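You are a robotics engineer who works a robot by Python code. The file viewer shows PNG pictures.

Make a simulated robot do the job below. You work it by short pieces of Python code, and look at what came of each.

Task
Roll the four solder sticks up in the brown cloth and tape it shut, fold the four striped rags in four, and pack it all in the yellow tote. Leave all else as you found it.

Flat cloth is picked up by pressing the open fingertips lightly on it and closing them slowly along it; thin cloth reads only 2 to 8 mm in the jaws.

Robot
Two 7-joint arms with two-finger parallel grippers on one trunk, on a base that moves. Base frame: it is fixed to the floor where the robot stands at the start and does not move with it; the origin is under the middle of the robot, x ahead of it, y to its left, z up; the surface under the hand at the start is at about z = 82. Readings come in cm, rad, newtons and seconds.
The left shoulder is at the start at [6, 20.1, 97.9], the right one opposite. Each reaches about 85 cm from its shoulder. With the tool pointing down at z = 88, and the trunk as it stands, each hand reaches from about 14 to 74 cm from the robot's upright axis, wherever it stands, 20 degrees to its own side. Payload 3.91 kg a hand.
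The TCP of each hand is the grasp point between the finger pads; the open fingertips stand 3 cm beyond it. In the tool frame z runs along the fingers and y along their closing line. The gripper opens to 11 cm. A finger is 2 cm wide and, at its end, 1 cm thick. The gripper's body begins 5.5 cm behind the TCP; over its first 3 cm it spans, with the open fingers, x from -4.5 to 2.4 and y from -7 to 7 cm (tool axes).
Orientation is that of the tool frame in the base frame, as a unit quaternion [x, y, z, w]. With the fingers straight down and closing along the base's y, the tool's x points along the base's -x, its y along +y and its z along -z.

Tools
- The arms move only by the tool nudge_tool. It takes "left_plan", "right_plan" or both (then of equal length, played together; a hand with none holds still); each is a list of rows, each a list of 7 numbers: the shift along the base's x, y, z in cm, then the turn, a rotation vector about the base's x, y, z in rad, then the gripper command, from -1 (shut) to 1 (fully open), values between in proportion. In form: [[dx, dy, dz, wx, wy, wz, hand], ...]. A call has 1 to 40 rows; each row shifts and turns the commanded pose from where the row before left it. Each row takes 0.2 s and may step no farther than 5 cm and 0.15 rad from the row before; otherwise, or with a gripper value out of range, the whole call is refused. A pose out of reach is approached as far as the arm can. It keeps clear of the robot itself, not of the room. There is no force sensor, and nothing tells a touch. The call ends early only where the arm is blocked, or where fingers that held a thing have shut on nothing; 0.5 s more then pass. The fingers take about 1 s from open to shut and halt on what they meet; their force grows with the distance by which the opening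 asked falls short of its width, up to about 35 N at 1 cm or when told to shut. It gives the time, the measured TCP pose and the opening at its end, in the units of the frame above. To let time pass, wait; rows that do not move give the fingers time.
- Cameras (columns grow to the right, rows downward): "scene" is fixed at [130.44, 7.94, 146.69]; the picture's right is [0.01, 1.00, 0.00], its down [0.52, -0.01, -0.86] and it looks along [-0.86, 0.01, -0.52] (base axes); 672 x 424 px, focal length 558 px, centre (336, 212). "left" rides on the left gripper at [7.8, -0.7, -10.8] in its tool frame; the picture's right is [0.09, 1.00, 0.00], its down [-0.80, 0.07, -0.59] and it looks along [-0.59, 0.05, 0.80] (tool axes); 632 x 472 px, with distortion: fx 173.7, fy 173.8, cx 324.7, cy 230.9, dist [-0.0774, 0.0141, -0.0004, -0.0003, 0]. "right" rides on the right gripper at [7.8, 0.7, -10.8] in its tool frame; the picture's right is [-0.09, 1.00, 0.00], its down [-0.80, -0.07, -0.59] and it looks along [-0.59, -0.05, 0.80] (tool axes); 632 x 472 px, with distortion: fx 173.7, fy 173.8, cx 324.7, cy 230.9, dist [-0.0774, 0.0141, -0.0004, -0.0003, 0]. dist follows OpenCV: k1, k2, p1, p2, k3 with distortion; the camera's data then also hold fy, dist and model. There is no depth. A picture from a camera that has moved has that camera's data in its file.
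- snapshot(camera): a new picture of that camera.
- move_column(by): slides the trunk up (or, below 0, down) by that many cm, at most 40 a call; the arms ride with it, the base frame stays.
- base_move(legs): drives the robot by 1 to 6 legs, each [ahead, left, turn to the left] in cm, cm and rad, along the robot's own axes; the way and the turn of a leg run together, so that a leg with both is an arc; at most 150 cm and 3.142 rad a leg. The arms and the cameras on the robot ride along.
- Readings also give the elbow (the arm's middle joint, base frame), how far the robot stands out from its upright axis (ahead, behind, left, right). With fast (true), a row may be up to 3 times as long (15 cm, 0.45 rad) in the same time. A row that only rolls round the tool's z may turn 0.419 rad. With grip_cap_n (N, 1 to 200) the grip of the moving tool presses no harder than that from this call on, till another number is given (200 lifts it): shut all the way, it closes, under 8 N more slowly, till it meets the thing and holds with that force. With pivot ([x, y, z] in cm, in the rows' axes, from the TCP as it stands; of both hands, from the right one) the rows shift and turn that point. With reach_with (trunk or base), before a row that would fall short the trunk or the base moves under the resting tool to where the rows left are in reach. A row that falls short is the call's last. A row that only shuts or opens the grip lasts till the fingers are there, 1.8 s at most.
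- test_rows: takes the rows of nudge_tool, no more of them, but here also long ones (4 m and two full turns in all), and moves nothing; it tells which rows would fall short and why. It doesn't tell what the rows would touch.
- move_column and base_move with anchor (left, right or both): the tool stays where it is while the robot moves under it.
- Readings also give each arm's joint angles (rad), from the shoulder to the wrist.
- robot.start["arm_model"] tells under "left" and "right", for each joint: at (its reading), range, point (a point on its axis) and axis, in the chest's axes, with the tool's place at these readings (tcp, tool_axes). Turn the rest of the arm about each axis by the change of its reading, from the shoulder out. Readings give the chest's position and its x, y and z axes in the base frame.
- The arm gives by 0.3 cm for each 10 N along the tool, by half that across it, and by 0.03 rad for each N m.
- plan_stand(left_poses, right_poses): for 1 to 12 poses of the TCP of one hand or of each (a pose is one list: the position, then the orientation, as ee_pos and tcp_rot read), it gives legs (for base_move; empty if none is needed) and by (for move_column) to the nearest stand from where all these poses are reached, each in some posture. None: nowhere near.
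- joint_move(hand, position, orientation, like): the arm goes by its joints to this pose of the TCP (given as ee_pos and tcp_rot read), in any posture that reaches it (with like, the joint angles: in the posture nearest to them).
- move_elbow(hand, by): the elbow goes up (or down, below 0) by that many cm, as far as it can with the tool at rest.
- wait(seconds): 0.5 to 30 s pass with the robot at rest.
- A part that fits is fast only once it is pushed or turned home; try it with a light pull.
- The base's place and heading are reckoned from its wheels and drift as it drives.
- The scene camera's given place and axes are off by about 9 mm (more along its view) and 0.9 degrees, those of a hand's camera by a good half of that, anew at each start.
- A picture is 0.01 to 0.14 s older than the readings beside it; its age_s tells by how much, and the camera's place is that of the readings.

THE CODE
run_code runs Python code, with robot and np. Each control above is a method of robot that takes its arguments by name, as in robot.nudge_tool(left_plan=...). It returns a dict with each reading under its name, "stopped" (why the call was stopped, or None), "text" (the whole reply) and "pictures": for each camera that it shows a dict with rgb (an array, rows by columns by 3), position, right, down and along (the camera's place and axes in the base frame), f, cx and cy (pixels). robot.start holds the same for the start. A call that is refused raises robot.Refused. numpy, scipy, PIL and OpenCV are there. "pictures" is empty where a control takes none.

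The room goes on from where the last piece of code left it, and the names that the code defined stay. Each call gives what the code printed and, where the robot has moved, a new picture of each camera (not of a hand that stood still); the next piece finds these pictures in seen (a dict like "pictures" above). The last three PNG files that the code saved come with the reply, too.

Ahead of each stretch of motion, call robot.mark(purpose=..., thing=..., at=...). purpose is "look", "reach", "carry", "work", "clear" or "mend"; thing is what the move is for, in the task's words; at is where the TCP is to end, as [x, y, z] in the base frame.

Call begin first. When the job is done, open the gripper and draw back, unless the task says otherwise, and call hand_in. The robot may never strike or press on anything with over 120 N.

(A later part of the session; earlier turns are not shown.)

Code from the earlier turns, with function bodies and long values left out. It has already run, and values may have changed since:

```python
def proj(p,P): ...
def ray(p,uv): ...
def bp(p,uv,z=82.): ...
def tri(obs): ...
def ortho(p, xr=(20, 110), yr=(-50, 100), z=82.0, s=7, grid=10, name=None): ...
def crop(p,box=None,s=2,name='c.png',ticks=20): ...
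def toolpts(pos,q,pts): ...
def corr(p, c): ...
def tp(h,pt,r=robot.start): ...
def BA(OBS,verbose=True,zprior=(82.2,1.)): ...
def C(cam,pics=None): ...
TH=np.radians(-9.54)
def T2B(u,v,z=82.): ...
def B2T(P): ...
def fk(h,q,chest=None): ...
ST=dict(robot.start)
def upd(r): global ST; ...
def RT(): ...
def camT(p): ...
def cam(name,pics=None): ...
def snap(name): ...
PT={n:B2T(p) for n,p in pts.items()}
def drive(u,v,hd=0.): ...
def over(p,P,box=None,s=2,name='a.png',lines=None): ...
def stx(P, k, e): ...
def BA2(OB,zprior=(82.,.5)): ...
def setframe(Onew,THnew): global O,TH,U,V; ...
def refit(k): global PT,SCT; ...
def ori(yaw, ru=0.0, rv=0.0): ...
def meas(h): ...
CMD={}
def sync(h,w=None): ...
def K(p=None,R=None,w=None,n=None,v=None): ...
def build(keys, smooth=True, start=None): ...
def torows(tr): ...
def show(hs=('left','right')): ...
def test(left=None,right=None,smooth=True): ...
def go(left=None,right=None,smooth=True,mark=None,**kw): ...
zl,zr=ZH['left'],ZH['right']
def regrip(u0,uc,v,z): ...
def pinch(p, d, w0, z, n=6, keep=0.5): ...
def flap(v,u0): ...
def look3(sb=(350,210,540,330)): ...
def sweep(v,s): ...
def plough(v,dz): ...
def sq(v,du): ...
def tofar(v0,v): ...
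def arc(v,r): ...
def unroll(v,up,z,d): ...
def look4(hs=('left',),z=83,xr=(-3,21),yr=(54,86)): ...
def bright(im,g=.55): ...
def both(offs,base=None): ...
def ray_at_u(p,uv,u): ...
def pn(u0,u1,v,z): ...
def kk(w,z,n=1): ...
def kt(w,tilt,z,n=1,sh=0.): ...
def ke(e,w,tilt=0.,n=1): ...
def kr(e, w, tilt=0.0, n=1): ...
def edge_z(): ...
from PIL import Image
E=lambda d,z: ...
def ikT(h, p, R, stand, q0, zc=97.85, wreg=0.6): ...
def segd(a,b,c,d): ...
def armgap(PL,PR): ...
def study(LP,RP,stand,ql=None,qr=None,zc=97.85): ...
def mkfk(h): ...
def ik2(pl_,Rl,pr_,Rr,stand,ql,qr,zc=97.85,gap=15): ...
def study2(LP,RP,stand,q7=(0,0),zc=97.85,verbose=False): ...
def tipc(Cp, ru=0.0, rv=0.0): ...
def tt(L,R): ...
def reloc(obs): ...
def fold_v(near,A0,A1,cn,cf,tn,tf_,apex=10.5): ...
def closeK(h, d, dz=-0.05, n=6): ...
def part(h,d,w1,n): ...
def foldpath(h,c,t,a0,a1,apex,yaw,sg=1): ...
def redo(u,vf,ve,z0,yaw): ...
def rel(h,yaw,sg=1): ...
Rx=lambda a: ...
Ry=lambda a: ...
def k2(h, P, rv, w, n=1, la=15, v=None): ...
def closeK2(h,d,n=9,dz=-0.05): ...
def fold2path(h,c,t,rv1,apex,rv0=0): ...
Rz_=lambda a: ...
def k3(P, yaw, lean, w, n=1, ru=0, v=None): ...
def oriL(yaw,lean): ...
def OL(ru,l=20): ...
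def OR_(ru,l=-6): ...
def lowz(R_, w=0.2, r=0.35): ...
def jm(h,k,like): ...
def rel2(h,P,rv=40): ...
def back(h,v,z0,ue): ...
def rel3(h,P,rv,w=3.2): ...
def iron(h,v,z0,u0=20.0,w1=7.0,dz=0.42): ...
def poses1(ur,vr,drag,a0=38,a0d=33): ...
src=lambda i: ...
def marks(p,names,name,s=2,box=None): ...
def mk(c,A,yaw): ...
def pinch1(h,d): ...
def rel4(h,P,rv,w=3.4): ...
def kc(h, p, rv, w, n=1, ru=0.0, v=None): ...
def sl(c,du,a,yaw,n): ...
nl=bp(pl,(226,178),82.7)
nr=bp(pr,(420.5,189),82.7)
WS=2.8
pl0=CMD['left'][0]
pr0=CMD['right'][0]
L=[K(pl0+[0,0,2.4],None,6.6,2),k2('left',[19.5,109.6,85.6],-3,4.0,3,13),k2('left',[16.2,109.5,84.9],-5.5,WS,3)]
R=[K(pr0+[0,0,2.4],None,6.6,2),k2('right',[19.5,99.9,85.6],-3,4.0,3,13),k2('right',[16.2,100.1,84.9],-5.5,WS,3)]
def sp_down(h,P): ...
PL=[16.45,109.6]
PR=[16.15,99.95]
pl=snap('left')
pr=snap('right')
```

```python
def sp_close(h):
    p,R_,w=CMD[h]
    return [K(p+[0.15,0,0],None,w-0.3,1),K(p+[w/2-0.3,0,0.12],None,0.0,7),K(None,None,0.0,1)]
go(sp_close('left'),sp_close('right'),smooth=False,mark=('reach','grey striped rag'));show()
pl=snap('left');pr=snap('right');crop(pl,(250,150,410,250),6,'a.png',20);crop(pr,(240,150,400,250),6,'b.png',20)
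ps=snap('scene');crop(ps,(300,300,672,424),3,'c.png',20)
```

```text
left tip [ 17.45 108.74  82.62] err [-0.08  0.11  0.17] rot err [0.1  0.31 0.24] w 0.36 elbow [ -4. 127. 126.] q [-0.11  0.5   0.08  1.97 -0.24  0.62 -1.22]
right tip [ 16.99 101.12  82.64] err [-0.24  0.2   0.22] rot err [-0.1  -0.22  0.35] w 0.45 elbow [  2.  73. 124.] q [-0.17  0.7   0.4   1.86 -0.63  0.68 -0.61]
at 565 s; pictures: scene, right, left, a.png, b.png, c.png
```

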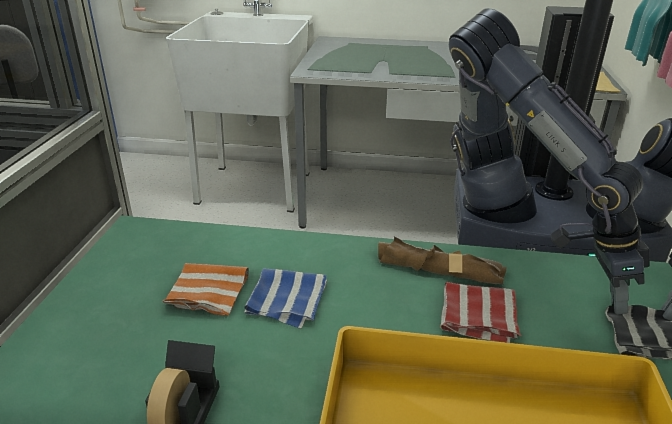

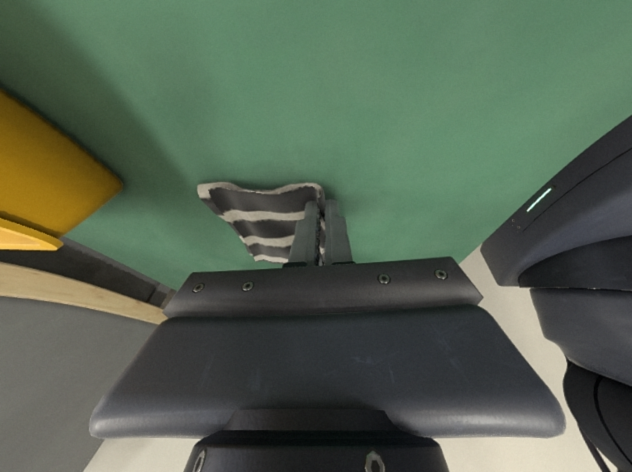

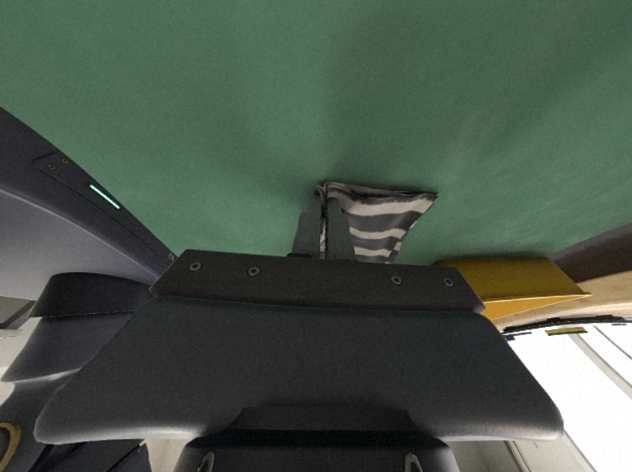

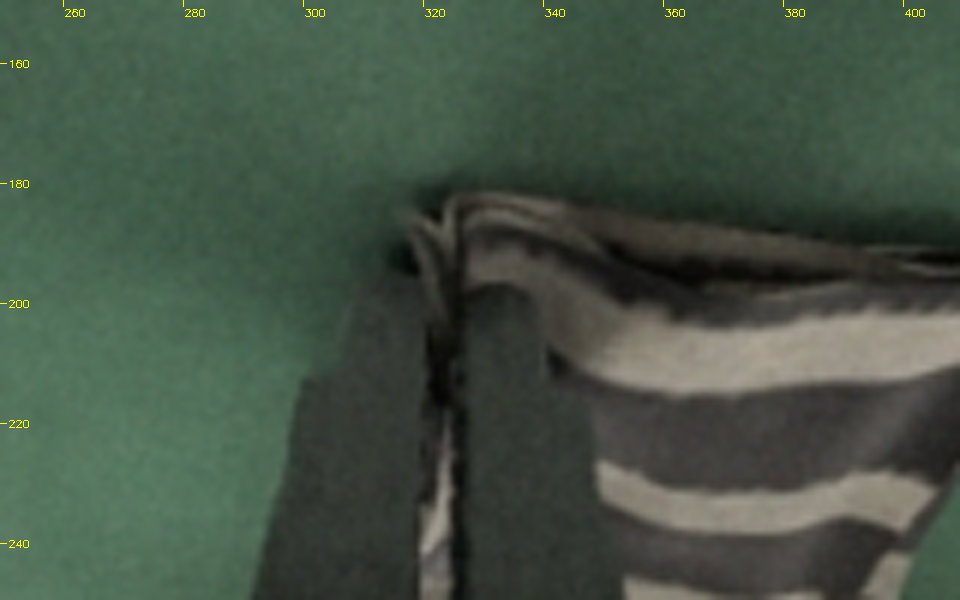

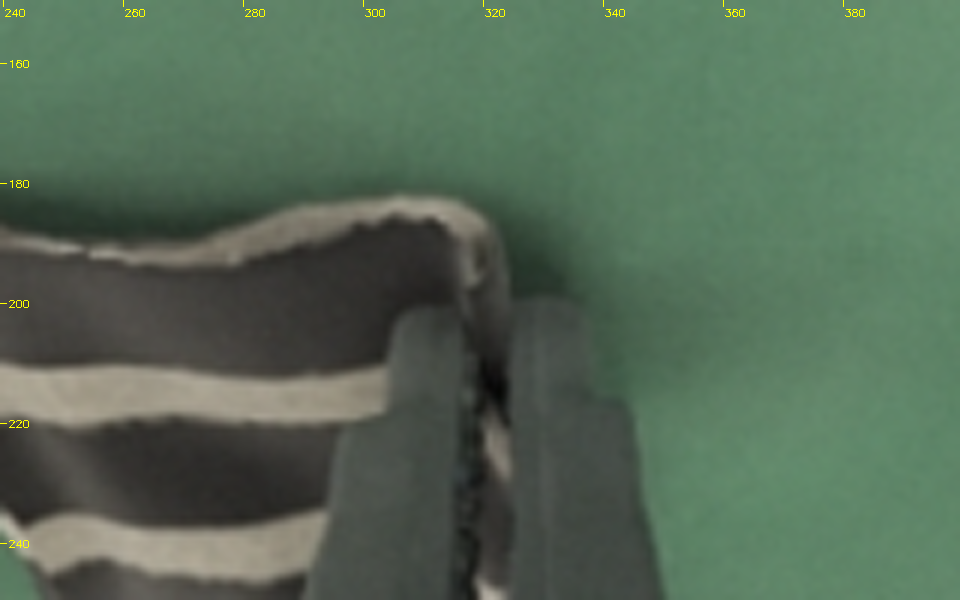

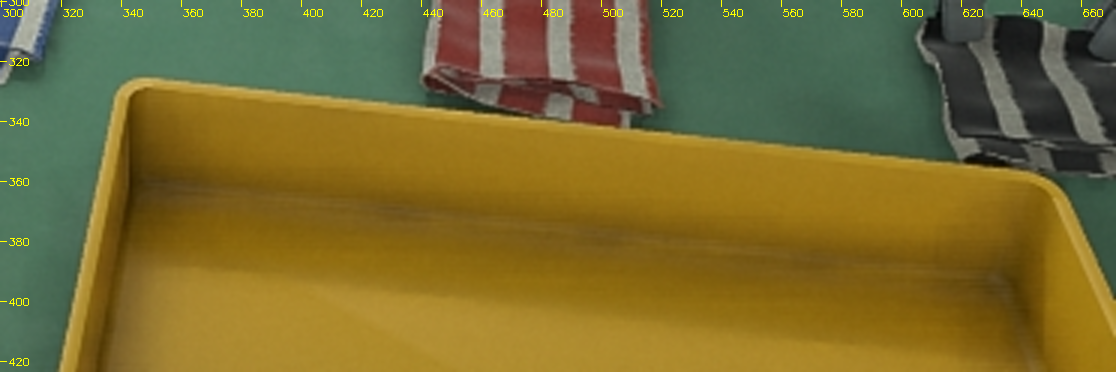

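```python
def two(u,v,z,rv,w=0.0,n=1,hw=4.83,la=15):
    return k2('left',[u,v+hw,z+0.03],rv,w,n,la),k2('right',[u,v-hw,z-0.03],rv,w,n,la)
def seq(lst):
    p=[two(*a) for a in lst]; return [a for a,b in p],[b for a,b in p]
vc=90.2
L,R=seq([(19,104.7,85.5,-7,0,3),(23.5,103,94,-14,0,4),(29,97.5,101.5,-22,0,4),(41,91.5,102.5,-30,0,4),(50,vc,100,-35,0,4)])
L2,R2=seq([(53,vc,94.5,-36,0,3),(50.5,vc,91,-32,0,3),(47,vc,86.5,-25,0,3),(45.3,vc,83.4,-19,0,3)])
ok=test(L+L2,R+R2)
```

```text
32 rows: every row is in reach
at 565 s; pictures: scene
```

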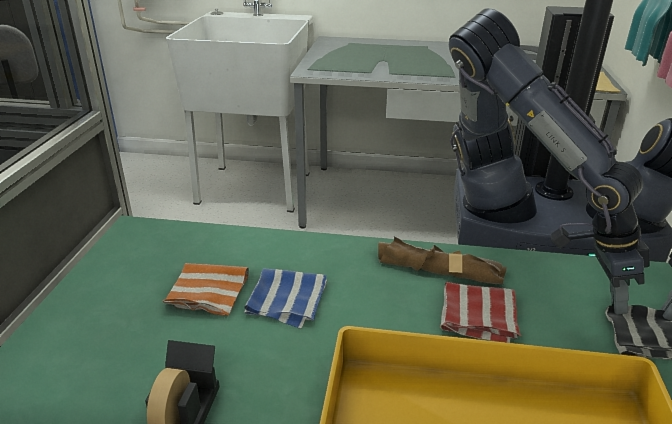

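```python
go(L,R,mark=('carry','grey striped rag'));show()
pl=snap('left');pr=snap('right');ps=snap('scene')
crop(pl,(150,40,480,300),4,'a.png',20);crop(pr,(150,40,480,300),4,'b.png',20);crop(ps,(520,230,672,424),5,'c.png',20)
```

```text
left tip [ 49.85  94.23 100.25] err [-0.    0.16  0.01] rot err [ 0.17  0.12 -0.01] w 0.36 elbow [  8. 113. 116.] q [-0.38  1.11  0.13  0.5  -0.43  1.02 -1.22]
right tip [ 49.69  86.46 100.23] err [-0.16  0.12  0.04] rot err [-0.14 -0.04  0.1 ] w 0.4 elbow [  7.  71. 118.] q [ 0.02  0.9   0.46  0.8  -0.6   0.96 -1.37]
at 570 s; pictures: scene, right, left, a.png, b.png, c.png
```

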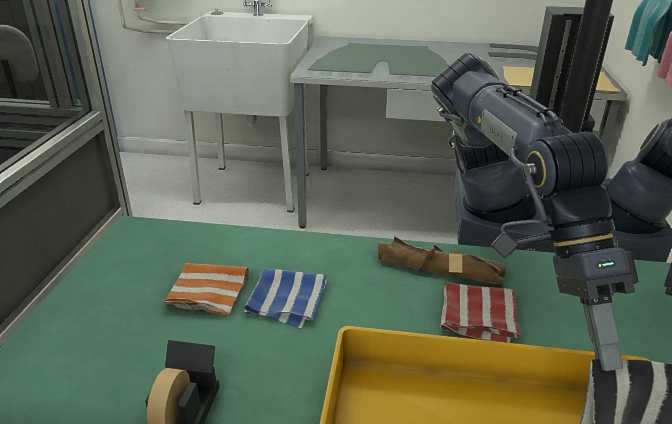

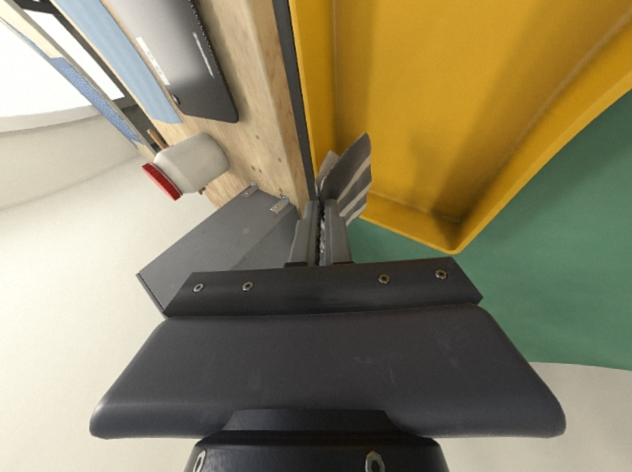

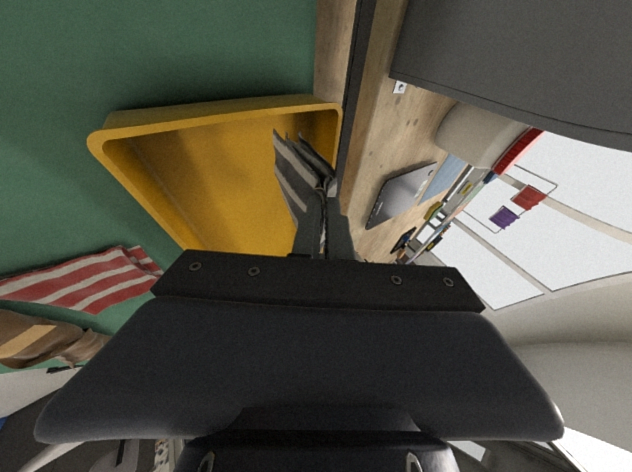

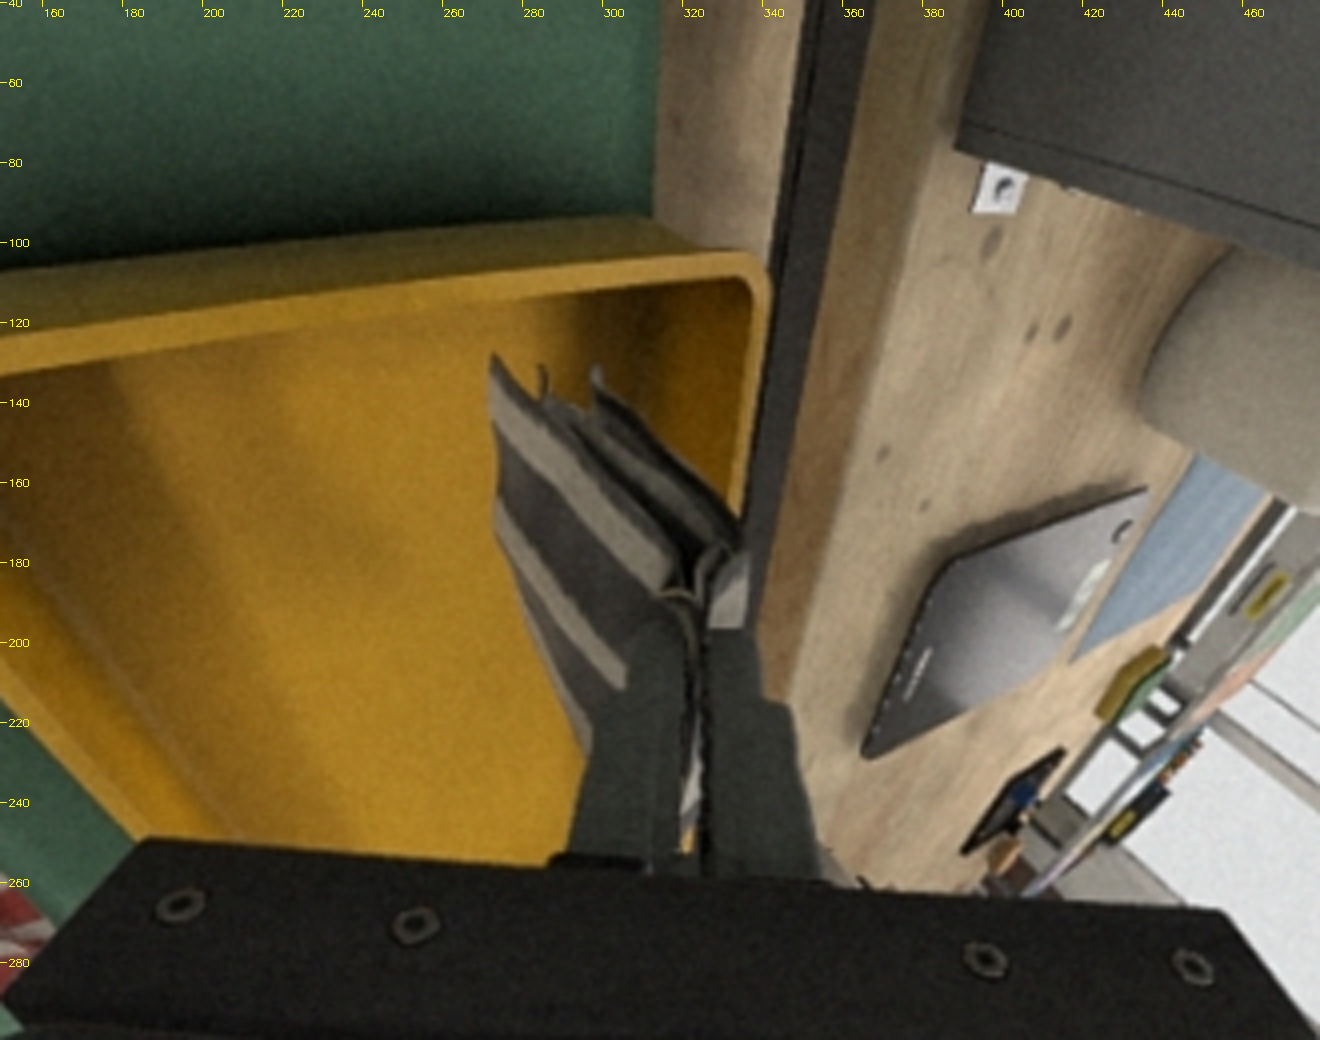

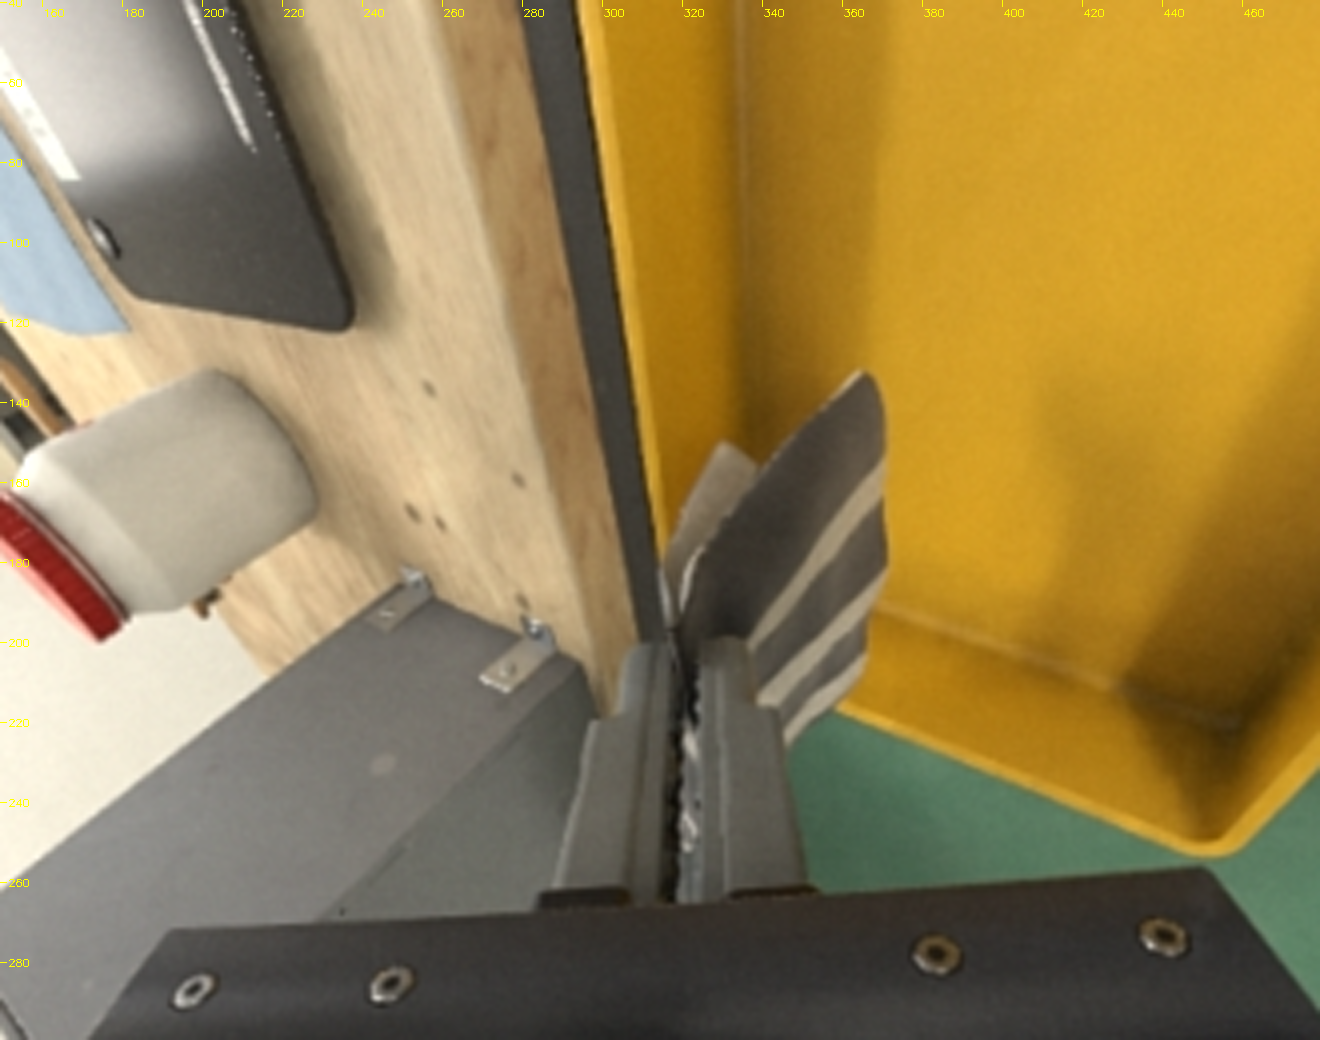

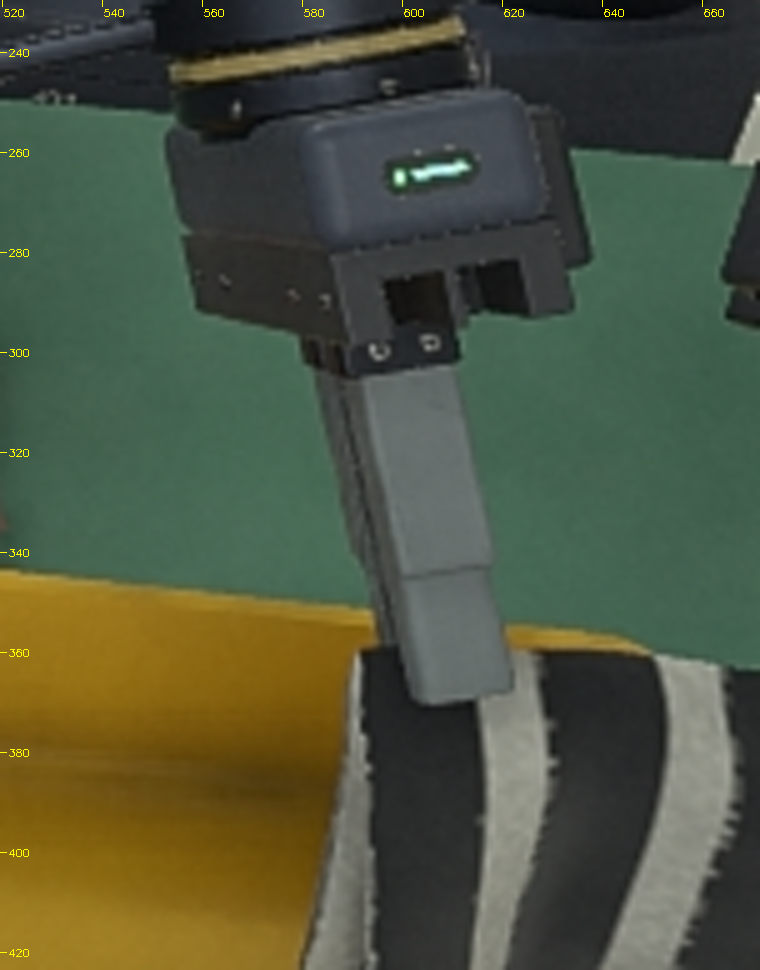

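```python
print('rim NL outer',tri([(pl,(88,138)),(pr,(454,253))]))
print('rear pair BL',tri([(pl,(272.5,128)),(pr,(365.5,209))]),'BR',tri([(pl,(297,231)),(pr,(366,132))]))
a=ortho(pl,(30,64),(50,104),89,14,2);b=ortho(pr,(30,64),(50,104),89,14,2)
Image.fromarray(np.vstack([a,b])).save('a.png')
a=ortho(pl,(30,64),(50,104),82.5,14,2);b=ortho(pr,(30,64),(50,104),82.5,14,2)
Image.fromarray(np.vstack([a,b])).save('b.png')
```

```text
rim NL outer (array([35.56, 98.32, 88.67]), [array([-1.2,  0.2]), array([-0.4, -0.3])])
rear pair BL (array([50.26, 96.64, 88.44]), [array([-1.2,  0. ]), array([-0.8, -0.1])]) BR (array([50.11, 82.67, 92.79]), [array([-3.8,  0.4]), array([-6.5,  0.1])])
at 570 s; pictures: a.png, b.png
```

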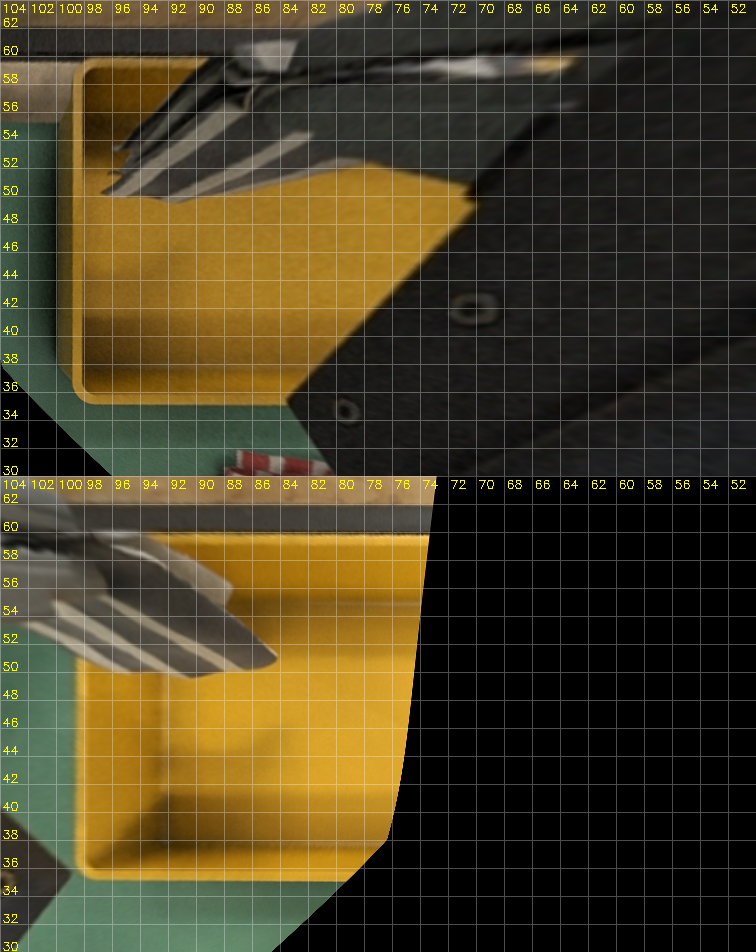

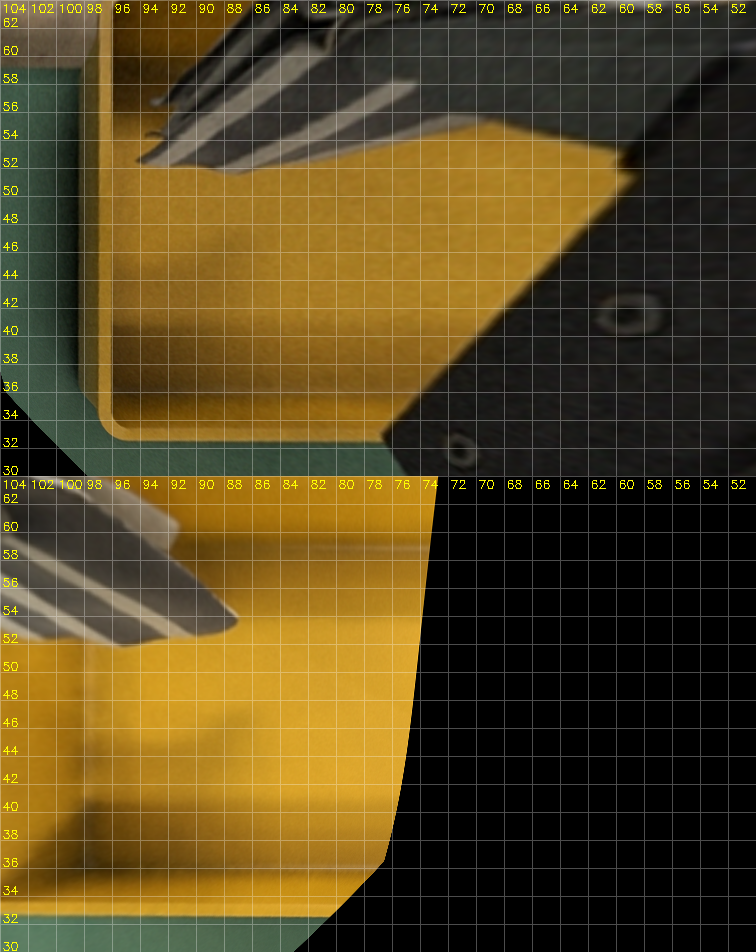

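```python
def two(u,v,z,rv,w=0.0,n=1,lal=15,lar=15,hw=None):
    hw=HW if hw is None else hw
    return k2('left',[u,v+hw,z+0.03],rv,w,n,lal),k2('right',[u,v-hw,z-0.03],rv,w,n,lar)
HW=4.83;vc=89.6
def lay(vc,F,zf,lal,lar):
    return seq([(F-1.3,vc,zf+11.8,-42,0,4,(lal+15)/2,(lar+15)/2),(F-5.0,vc,zf+9.7,-38,0,3,lal,lar),(F-8.4,vc,zf+6.7,-32,0,3,lal,lar),(F-9.9,vc,zf+3.6,-24,0,3,lal,lar),(F-10.4,vc,zf+0.95,-15,0,3,lal,lar)])
L2,R2=lay(vc,56,82.5,8,15)
if test(L2,R2):
    go(L2,R2,mark=('carry','grey striped rag'));show()
    pl=snap('left');pr=snap('right');ps=snap('scene')
    crop(pl,(200,100,480,290),4,'a.png',20);crop(pr,(170,100,450,290),4,'b.png',20);crop(ps,(520,250,672,424),5,'c.png',20)
```

```text
16 rows: every row is in reach
left tip [45.59 93.57 83.62] err [0.03 0.13 0.  ] rot err [0.02 0.09 0.1 ] w 0.34 elbow [ 11. 110. 108.] q [-0.36  1.36  0.1   0.42 -0.4   1.21 -1.15]
right tip [45.37 85.88 83.75] err [-0.16  0.14  0.08] rot err [-0.05  0.03 -0.11] w 0.38 elbow [ 10.  70. 112.] q [ 0.1   1.09  0.45  0.83 -0.56  1.07 -1.35]
at 574 s; pictures: scene, right, left, a.png, b.png, c.png
```

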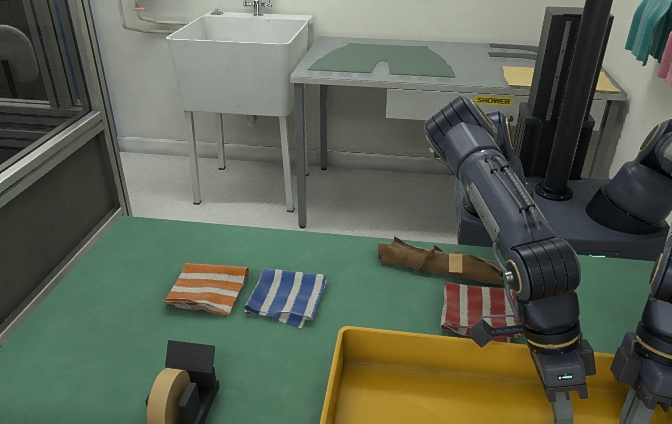

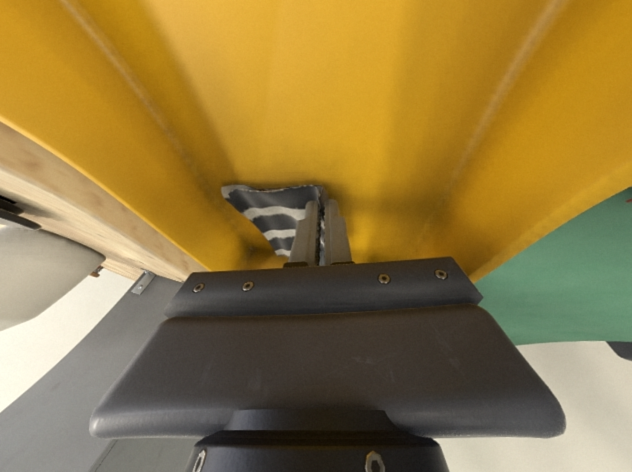

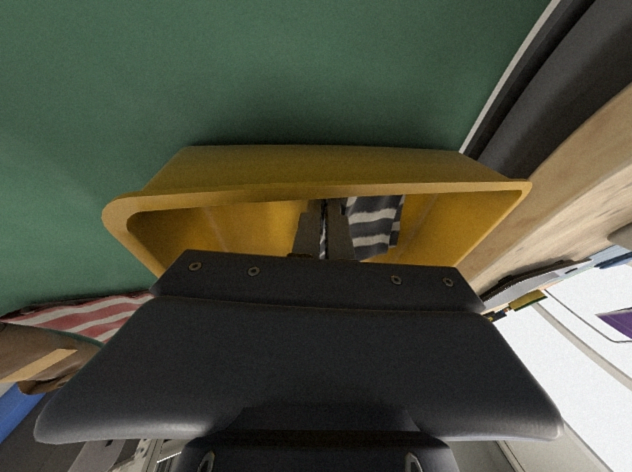

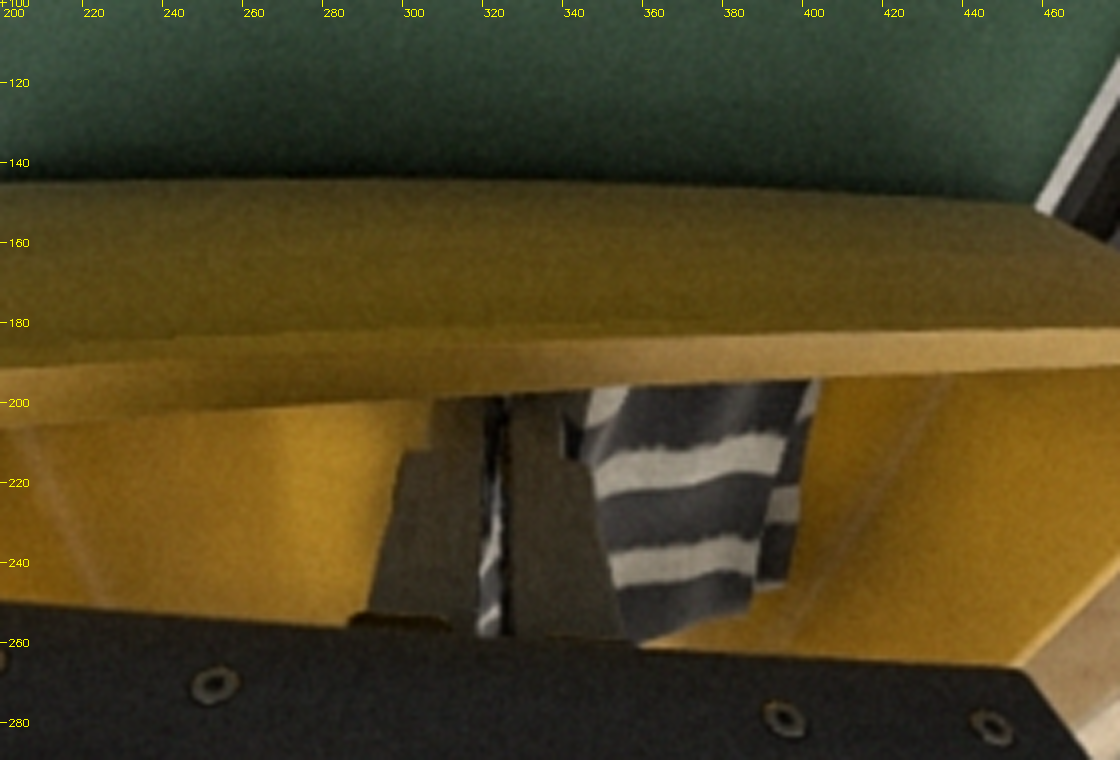

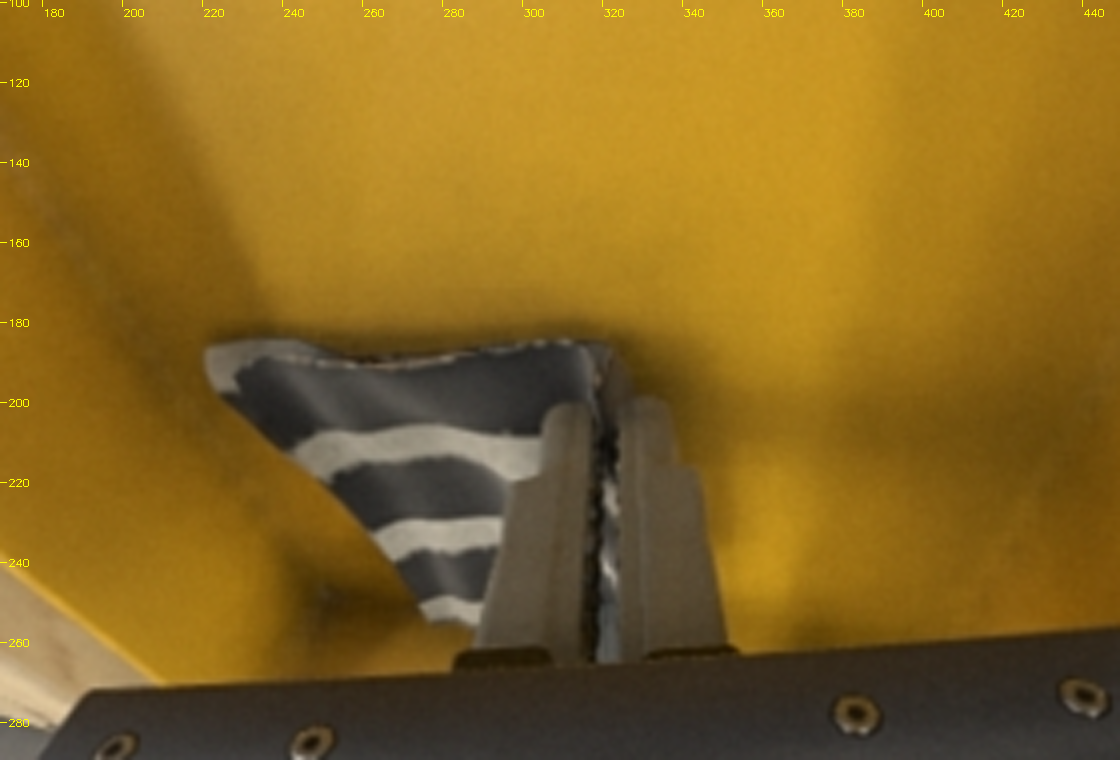

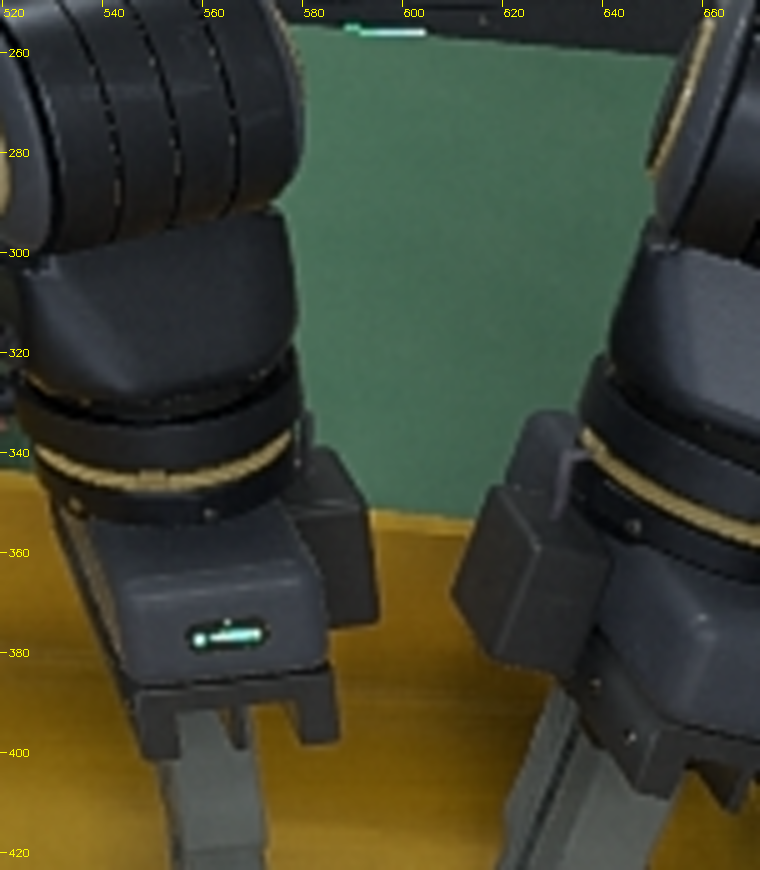

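```python
def letgo(u,vc,zf,lal,lar):
    return seq([(u-1.55,vc,zf+1.15,-12,3.5,4,lal,lar),(u-1.55,vc,zf+1.15,-12,3.5,1,lal,lar),(u-1.9,vc,zf+5.5,-16,3.5,3,lal,lar)])
L3,R3=letgo(45.6,vc,82.5,8,15)
if test(L3,R3,False):
    go(L3,R3,smooth=False,mark=('clear','grey striped rag'));show()
    pl=snap('left');pr=snap('right');ps=snap('scene')
    crop(pl,(240,120,460,290),5,'a.png',20);crop(pr,(190,110,410,280),5,'b.png',20);ortho(pr,(38,60),(78,100),83.2,40,1,'c.png')
```

```text
8 rows: every row is in reach
left tip [43.68 93.62 88.14] err [ 0.02  0.18 -0.02] rot err [0.33 0.03 0.04] w 3.49 elbow [  9. 111. 113.] q [-0.39  1.22  0.09  0.59 -0.41  1.19 -1.1 ]
right tip [43.46 85.85 88.27] err [-0.17  0.12  0.05] rot err [ 0.12 -0.02 -0.15] w 3.47 elbow [  8.  69. 115.] q [ 0.1   0.96  0.45  0.94 -0.55  1.07 -1.32]
at 576 s; pictures: scene, right, left, a.png, b.png, c.png
```

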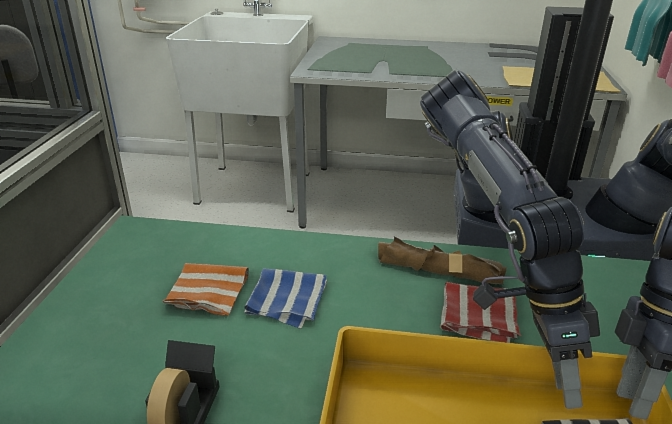

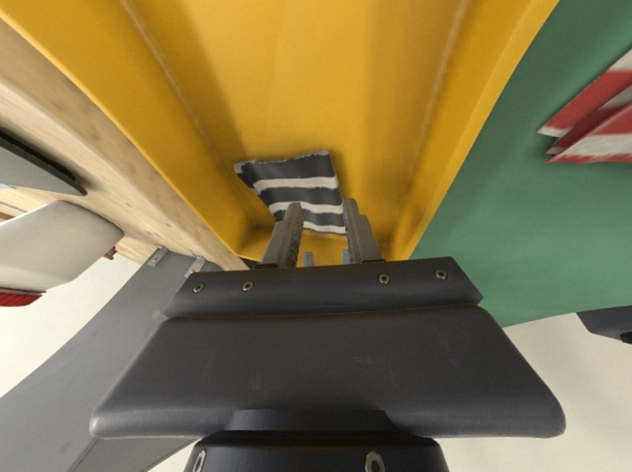

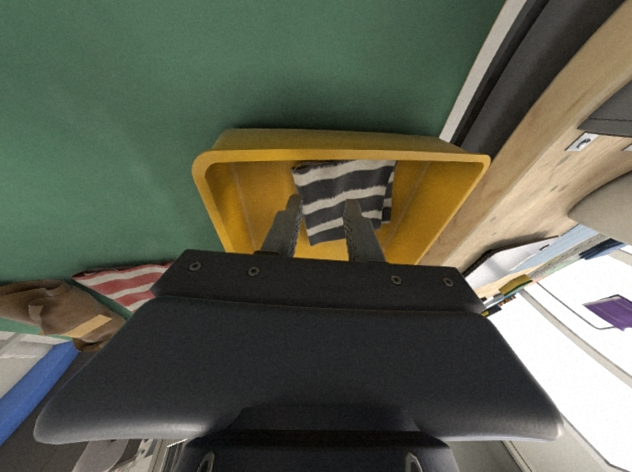

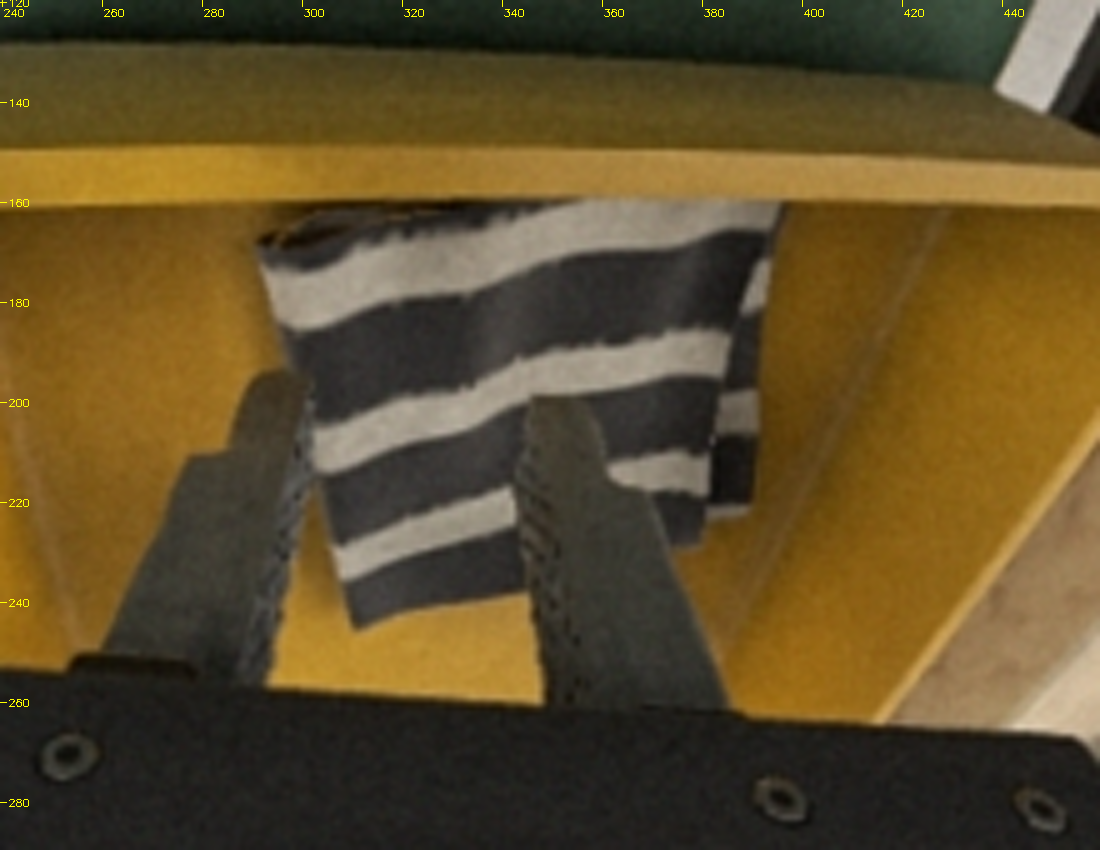

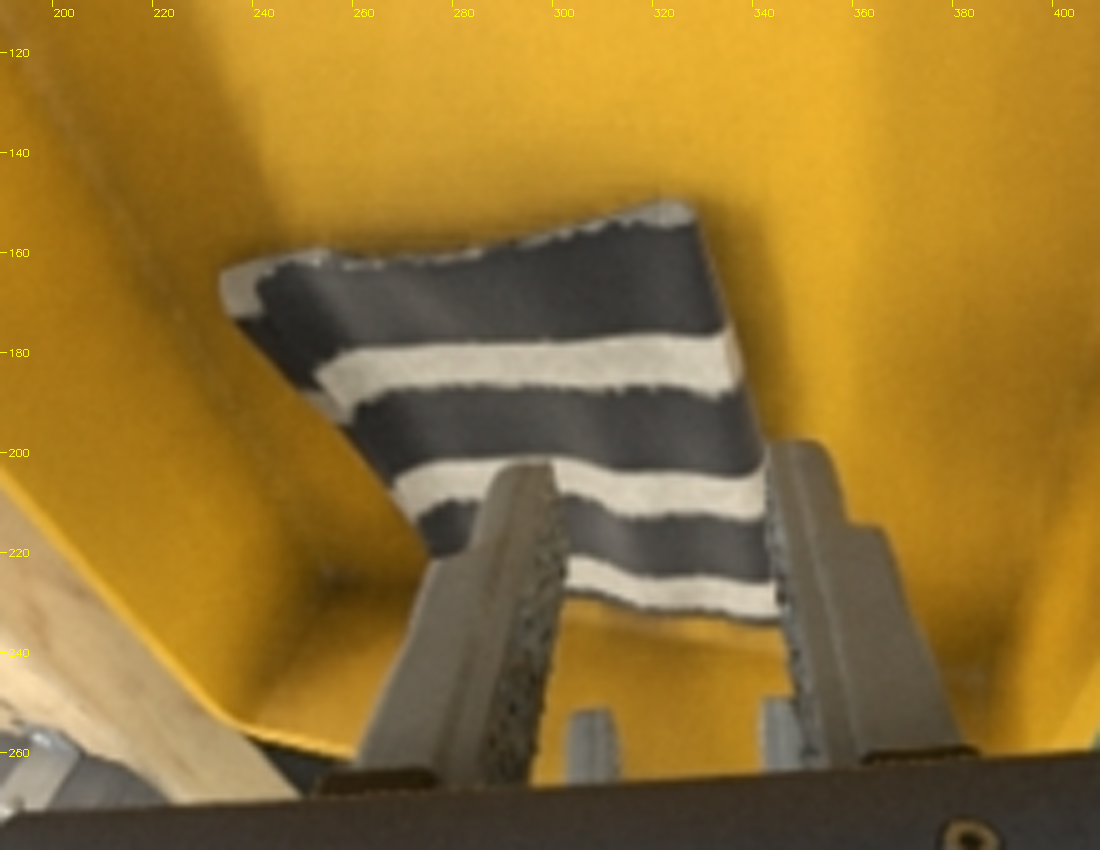

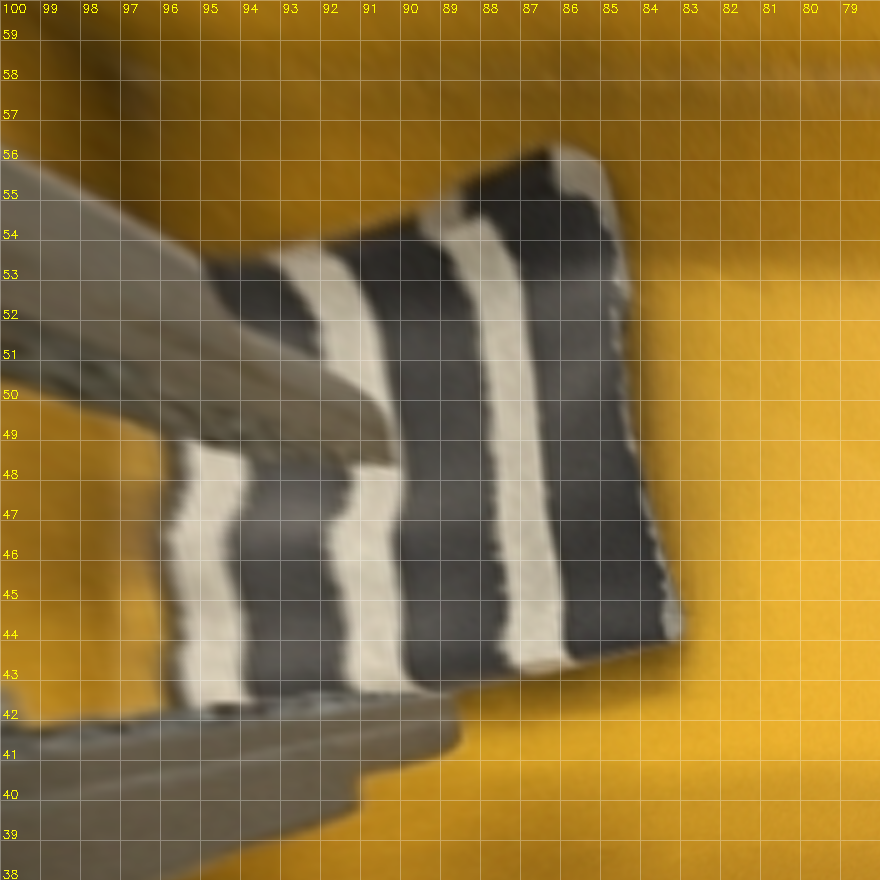

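```python
x,y,h=ST['robot x, y, heading'];b0=B2T(np.array([x,y,0.]));print(b0,h-TH)
PT['tNL']=np.array([35.56,98.32,88.67])
b1=np.array([-23.2,78.0]);dd=b1-b0[:2]
L,R=seq([(41.5,vc+0.3,92.5,-16,3.3,2,11,15),(30,94,92.5,-10,3.0,4),(16.3-dd[0],77.3-dd[1],87.2,-5.5,WS,6)])
if test(L,R):
    go(L,R,mark=('reach','red striped rag'))
    robot.mark(purpose='reach',thing='red striped rag',at=[float(x) for x in T2B(16,77.3,90).round(1)])
    drive(*b1);sync('left');sync('right');show()
    pl=snap('left');pr=snap('right');ps=snap('scene')
    ortho(pl,(0,42),(56,100),82.6,22,2,'a.png');ortho(pr,(0,42),(56,100),82.6,22,2,'b.png')
```

```text
[-25.37  98.91   0.  ] -0.001697589341475736
12 rows: every row is in reach
leg [2.1839836591556208, -20.910894922118953, 0.001697589341475736]
robot in table frame [-23.46  77.46   0.  ] 0.00230241065852424
left tip [16.26 81.65 87.52] err [0. 0. 0.] rot err [0. 0. 0.] w 2.9 elbow [ -5. 105. 128.] q [-0.28  0.41  0.17  1.99 -0.29  0.71 -0.95]
right tip [16.13 73.83 87.5 ] err [0. 0. 0.] rot err [0. 0. 0.] w 2.88 elbow [ -3.  47. 127.] q [ 0.    0.44  0.5   2.01 -0.49  0.75 -0.79]
at 581 s; pictures: scene, right, left, a.png, b.png
```

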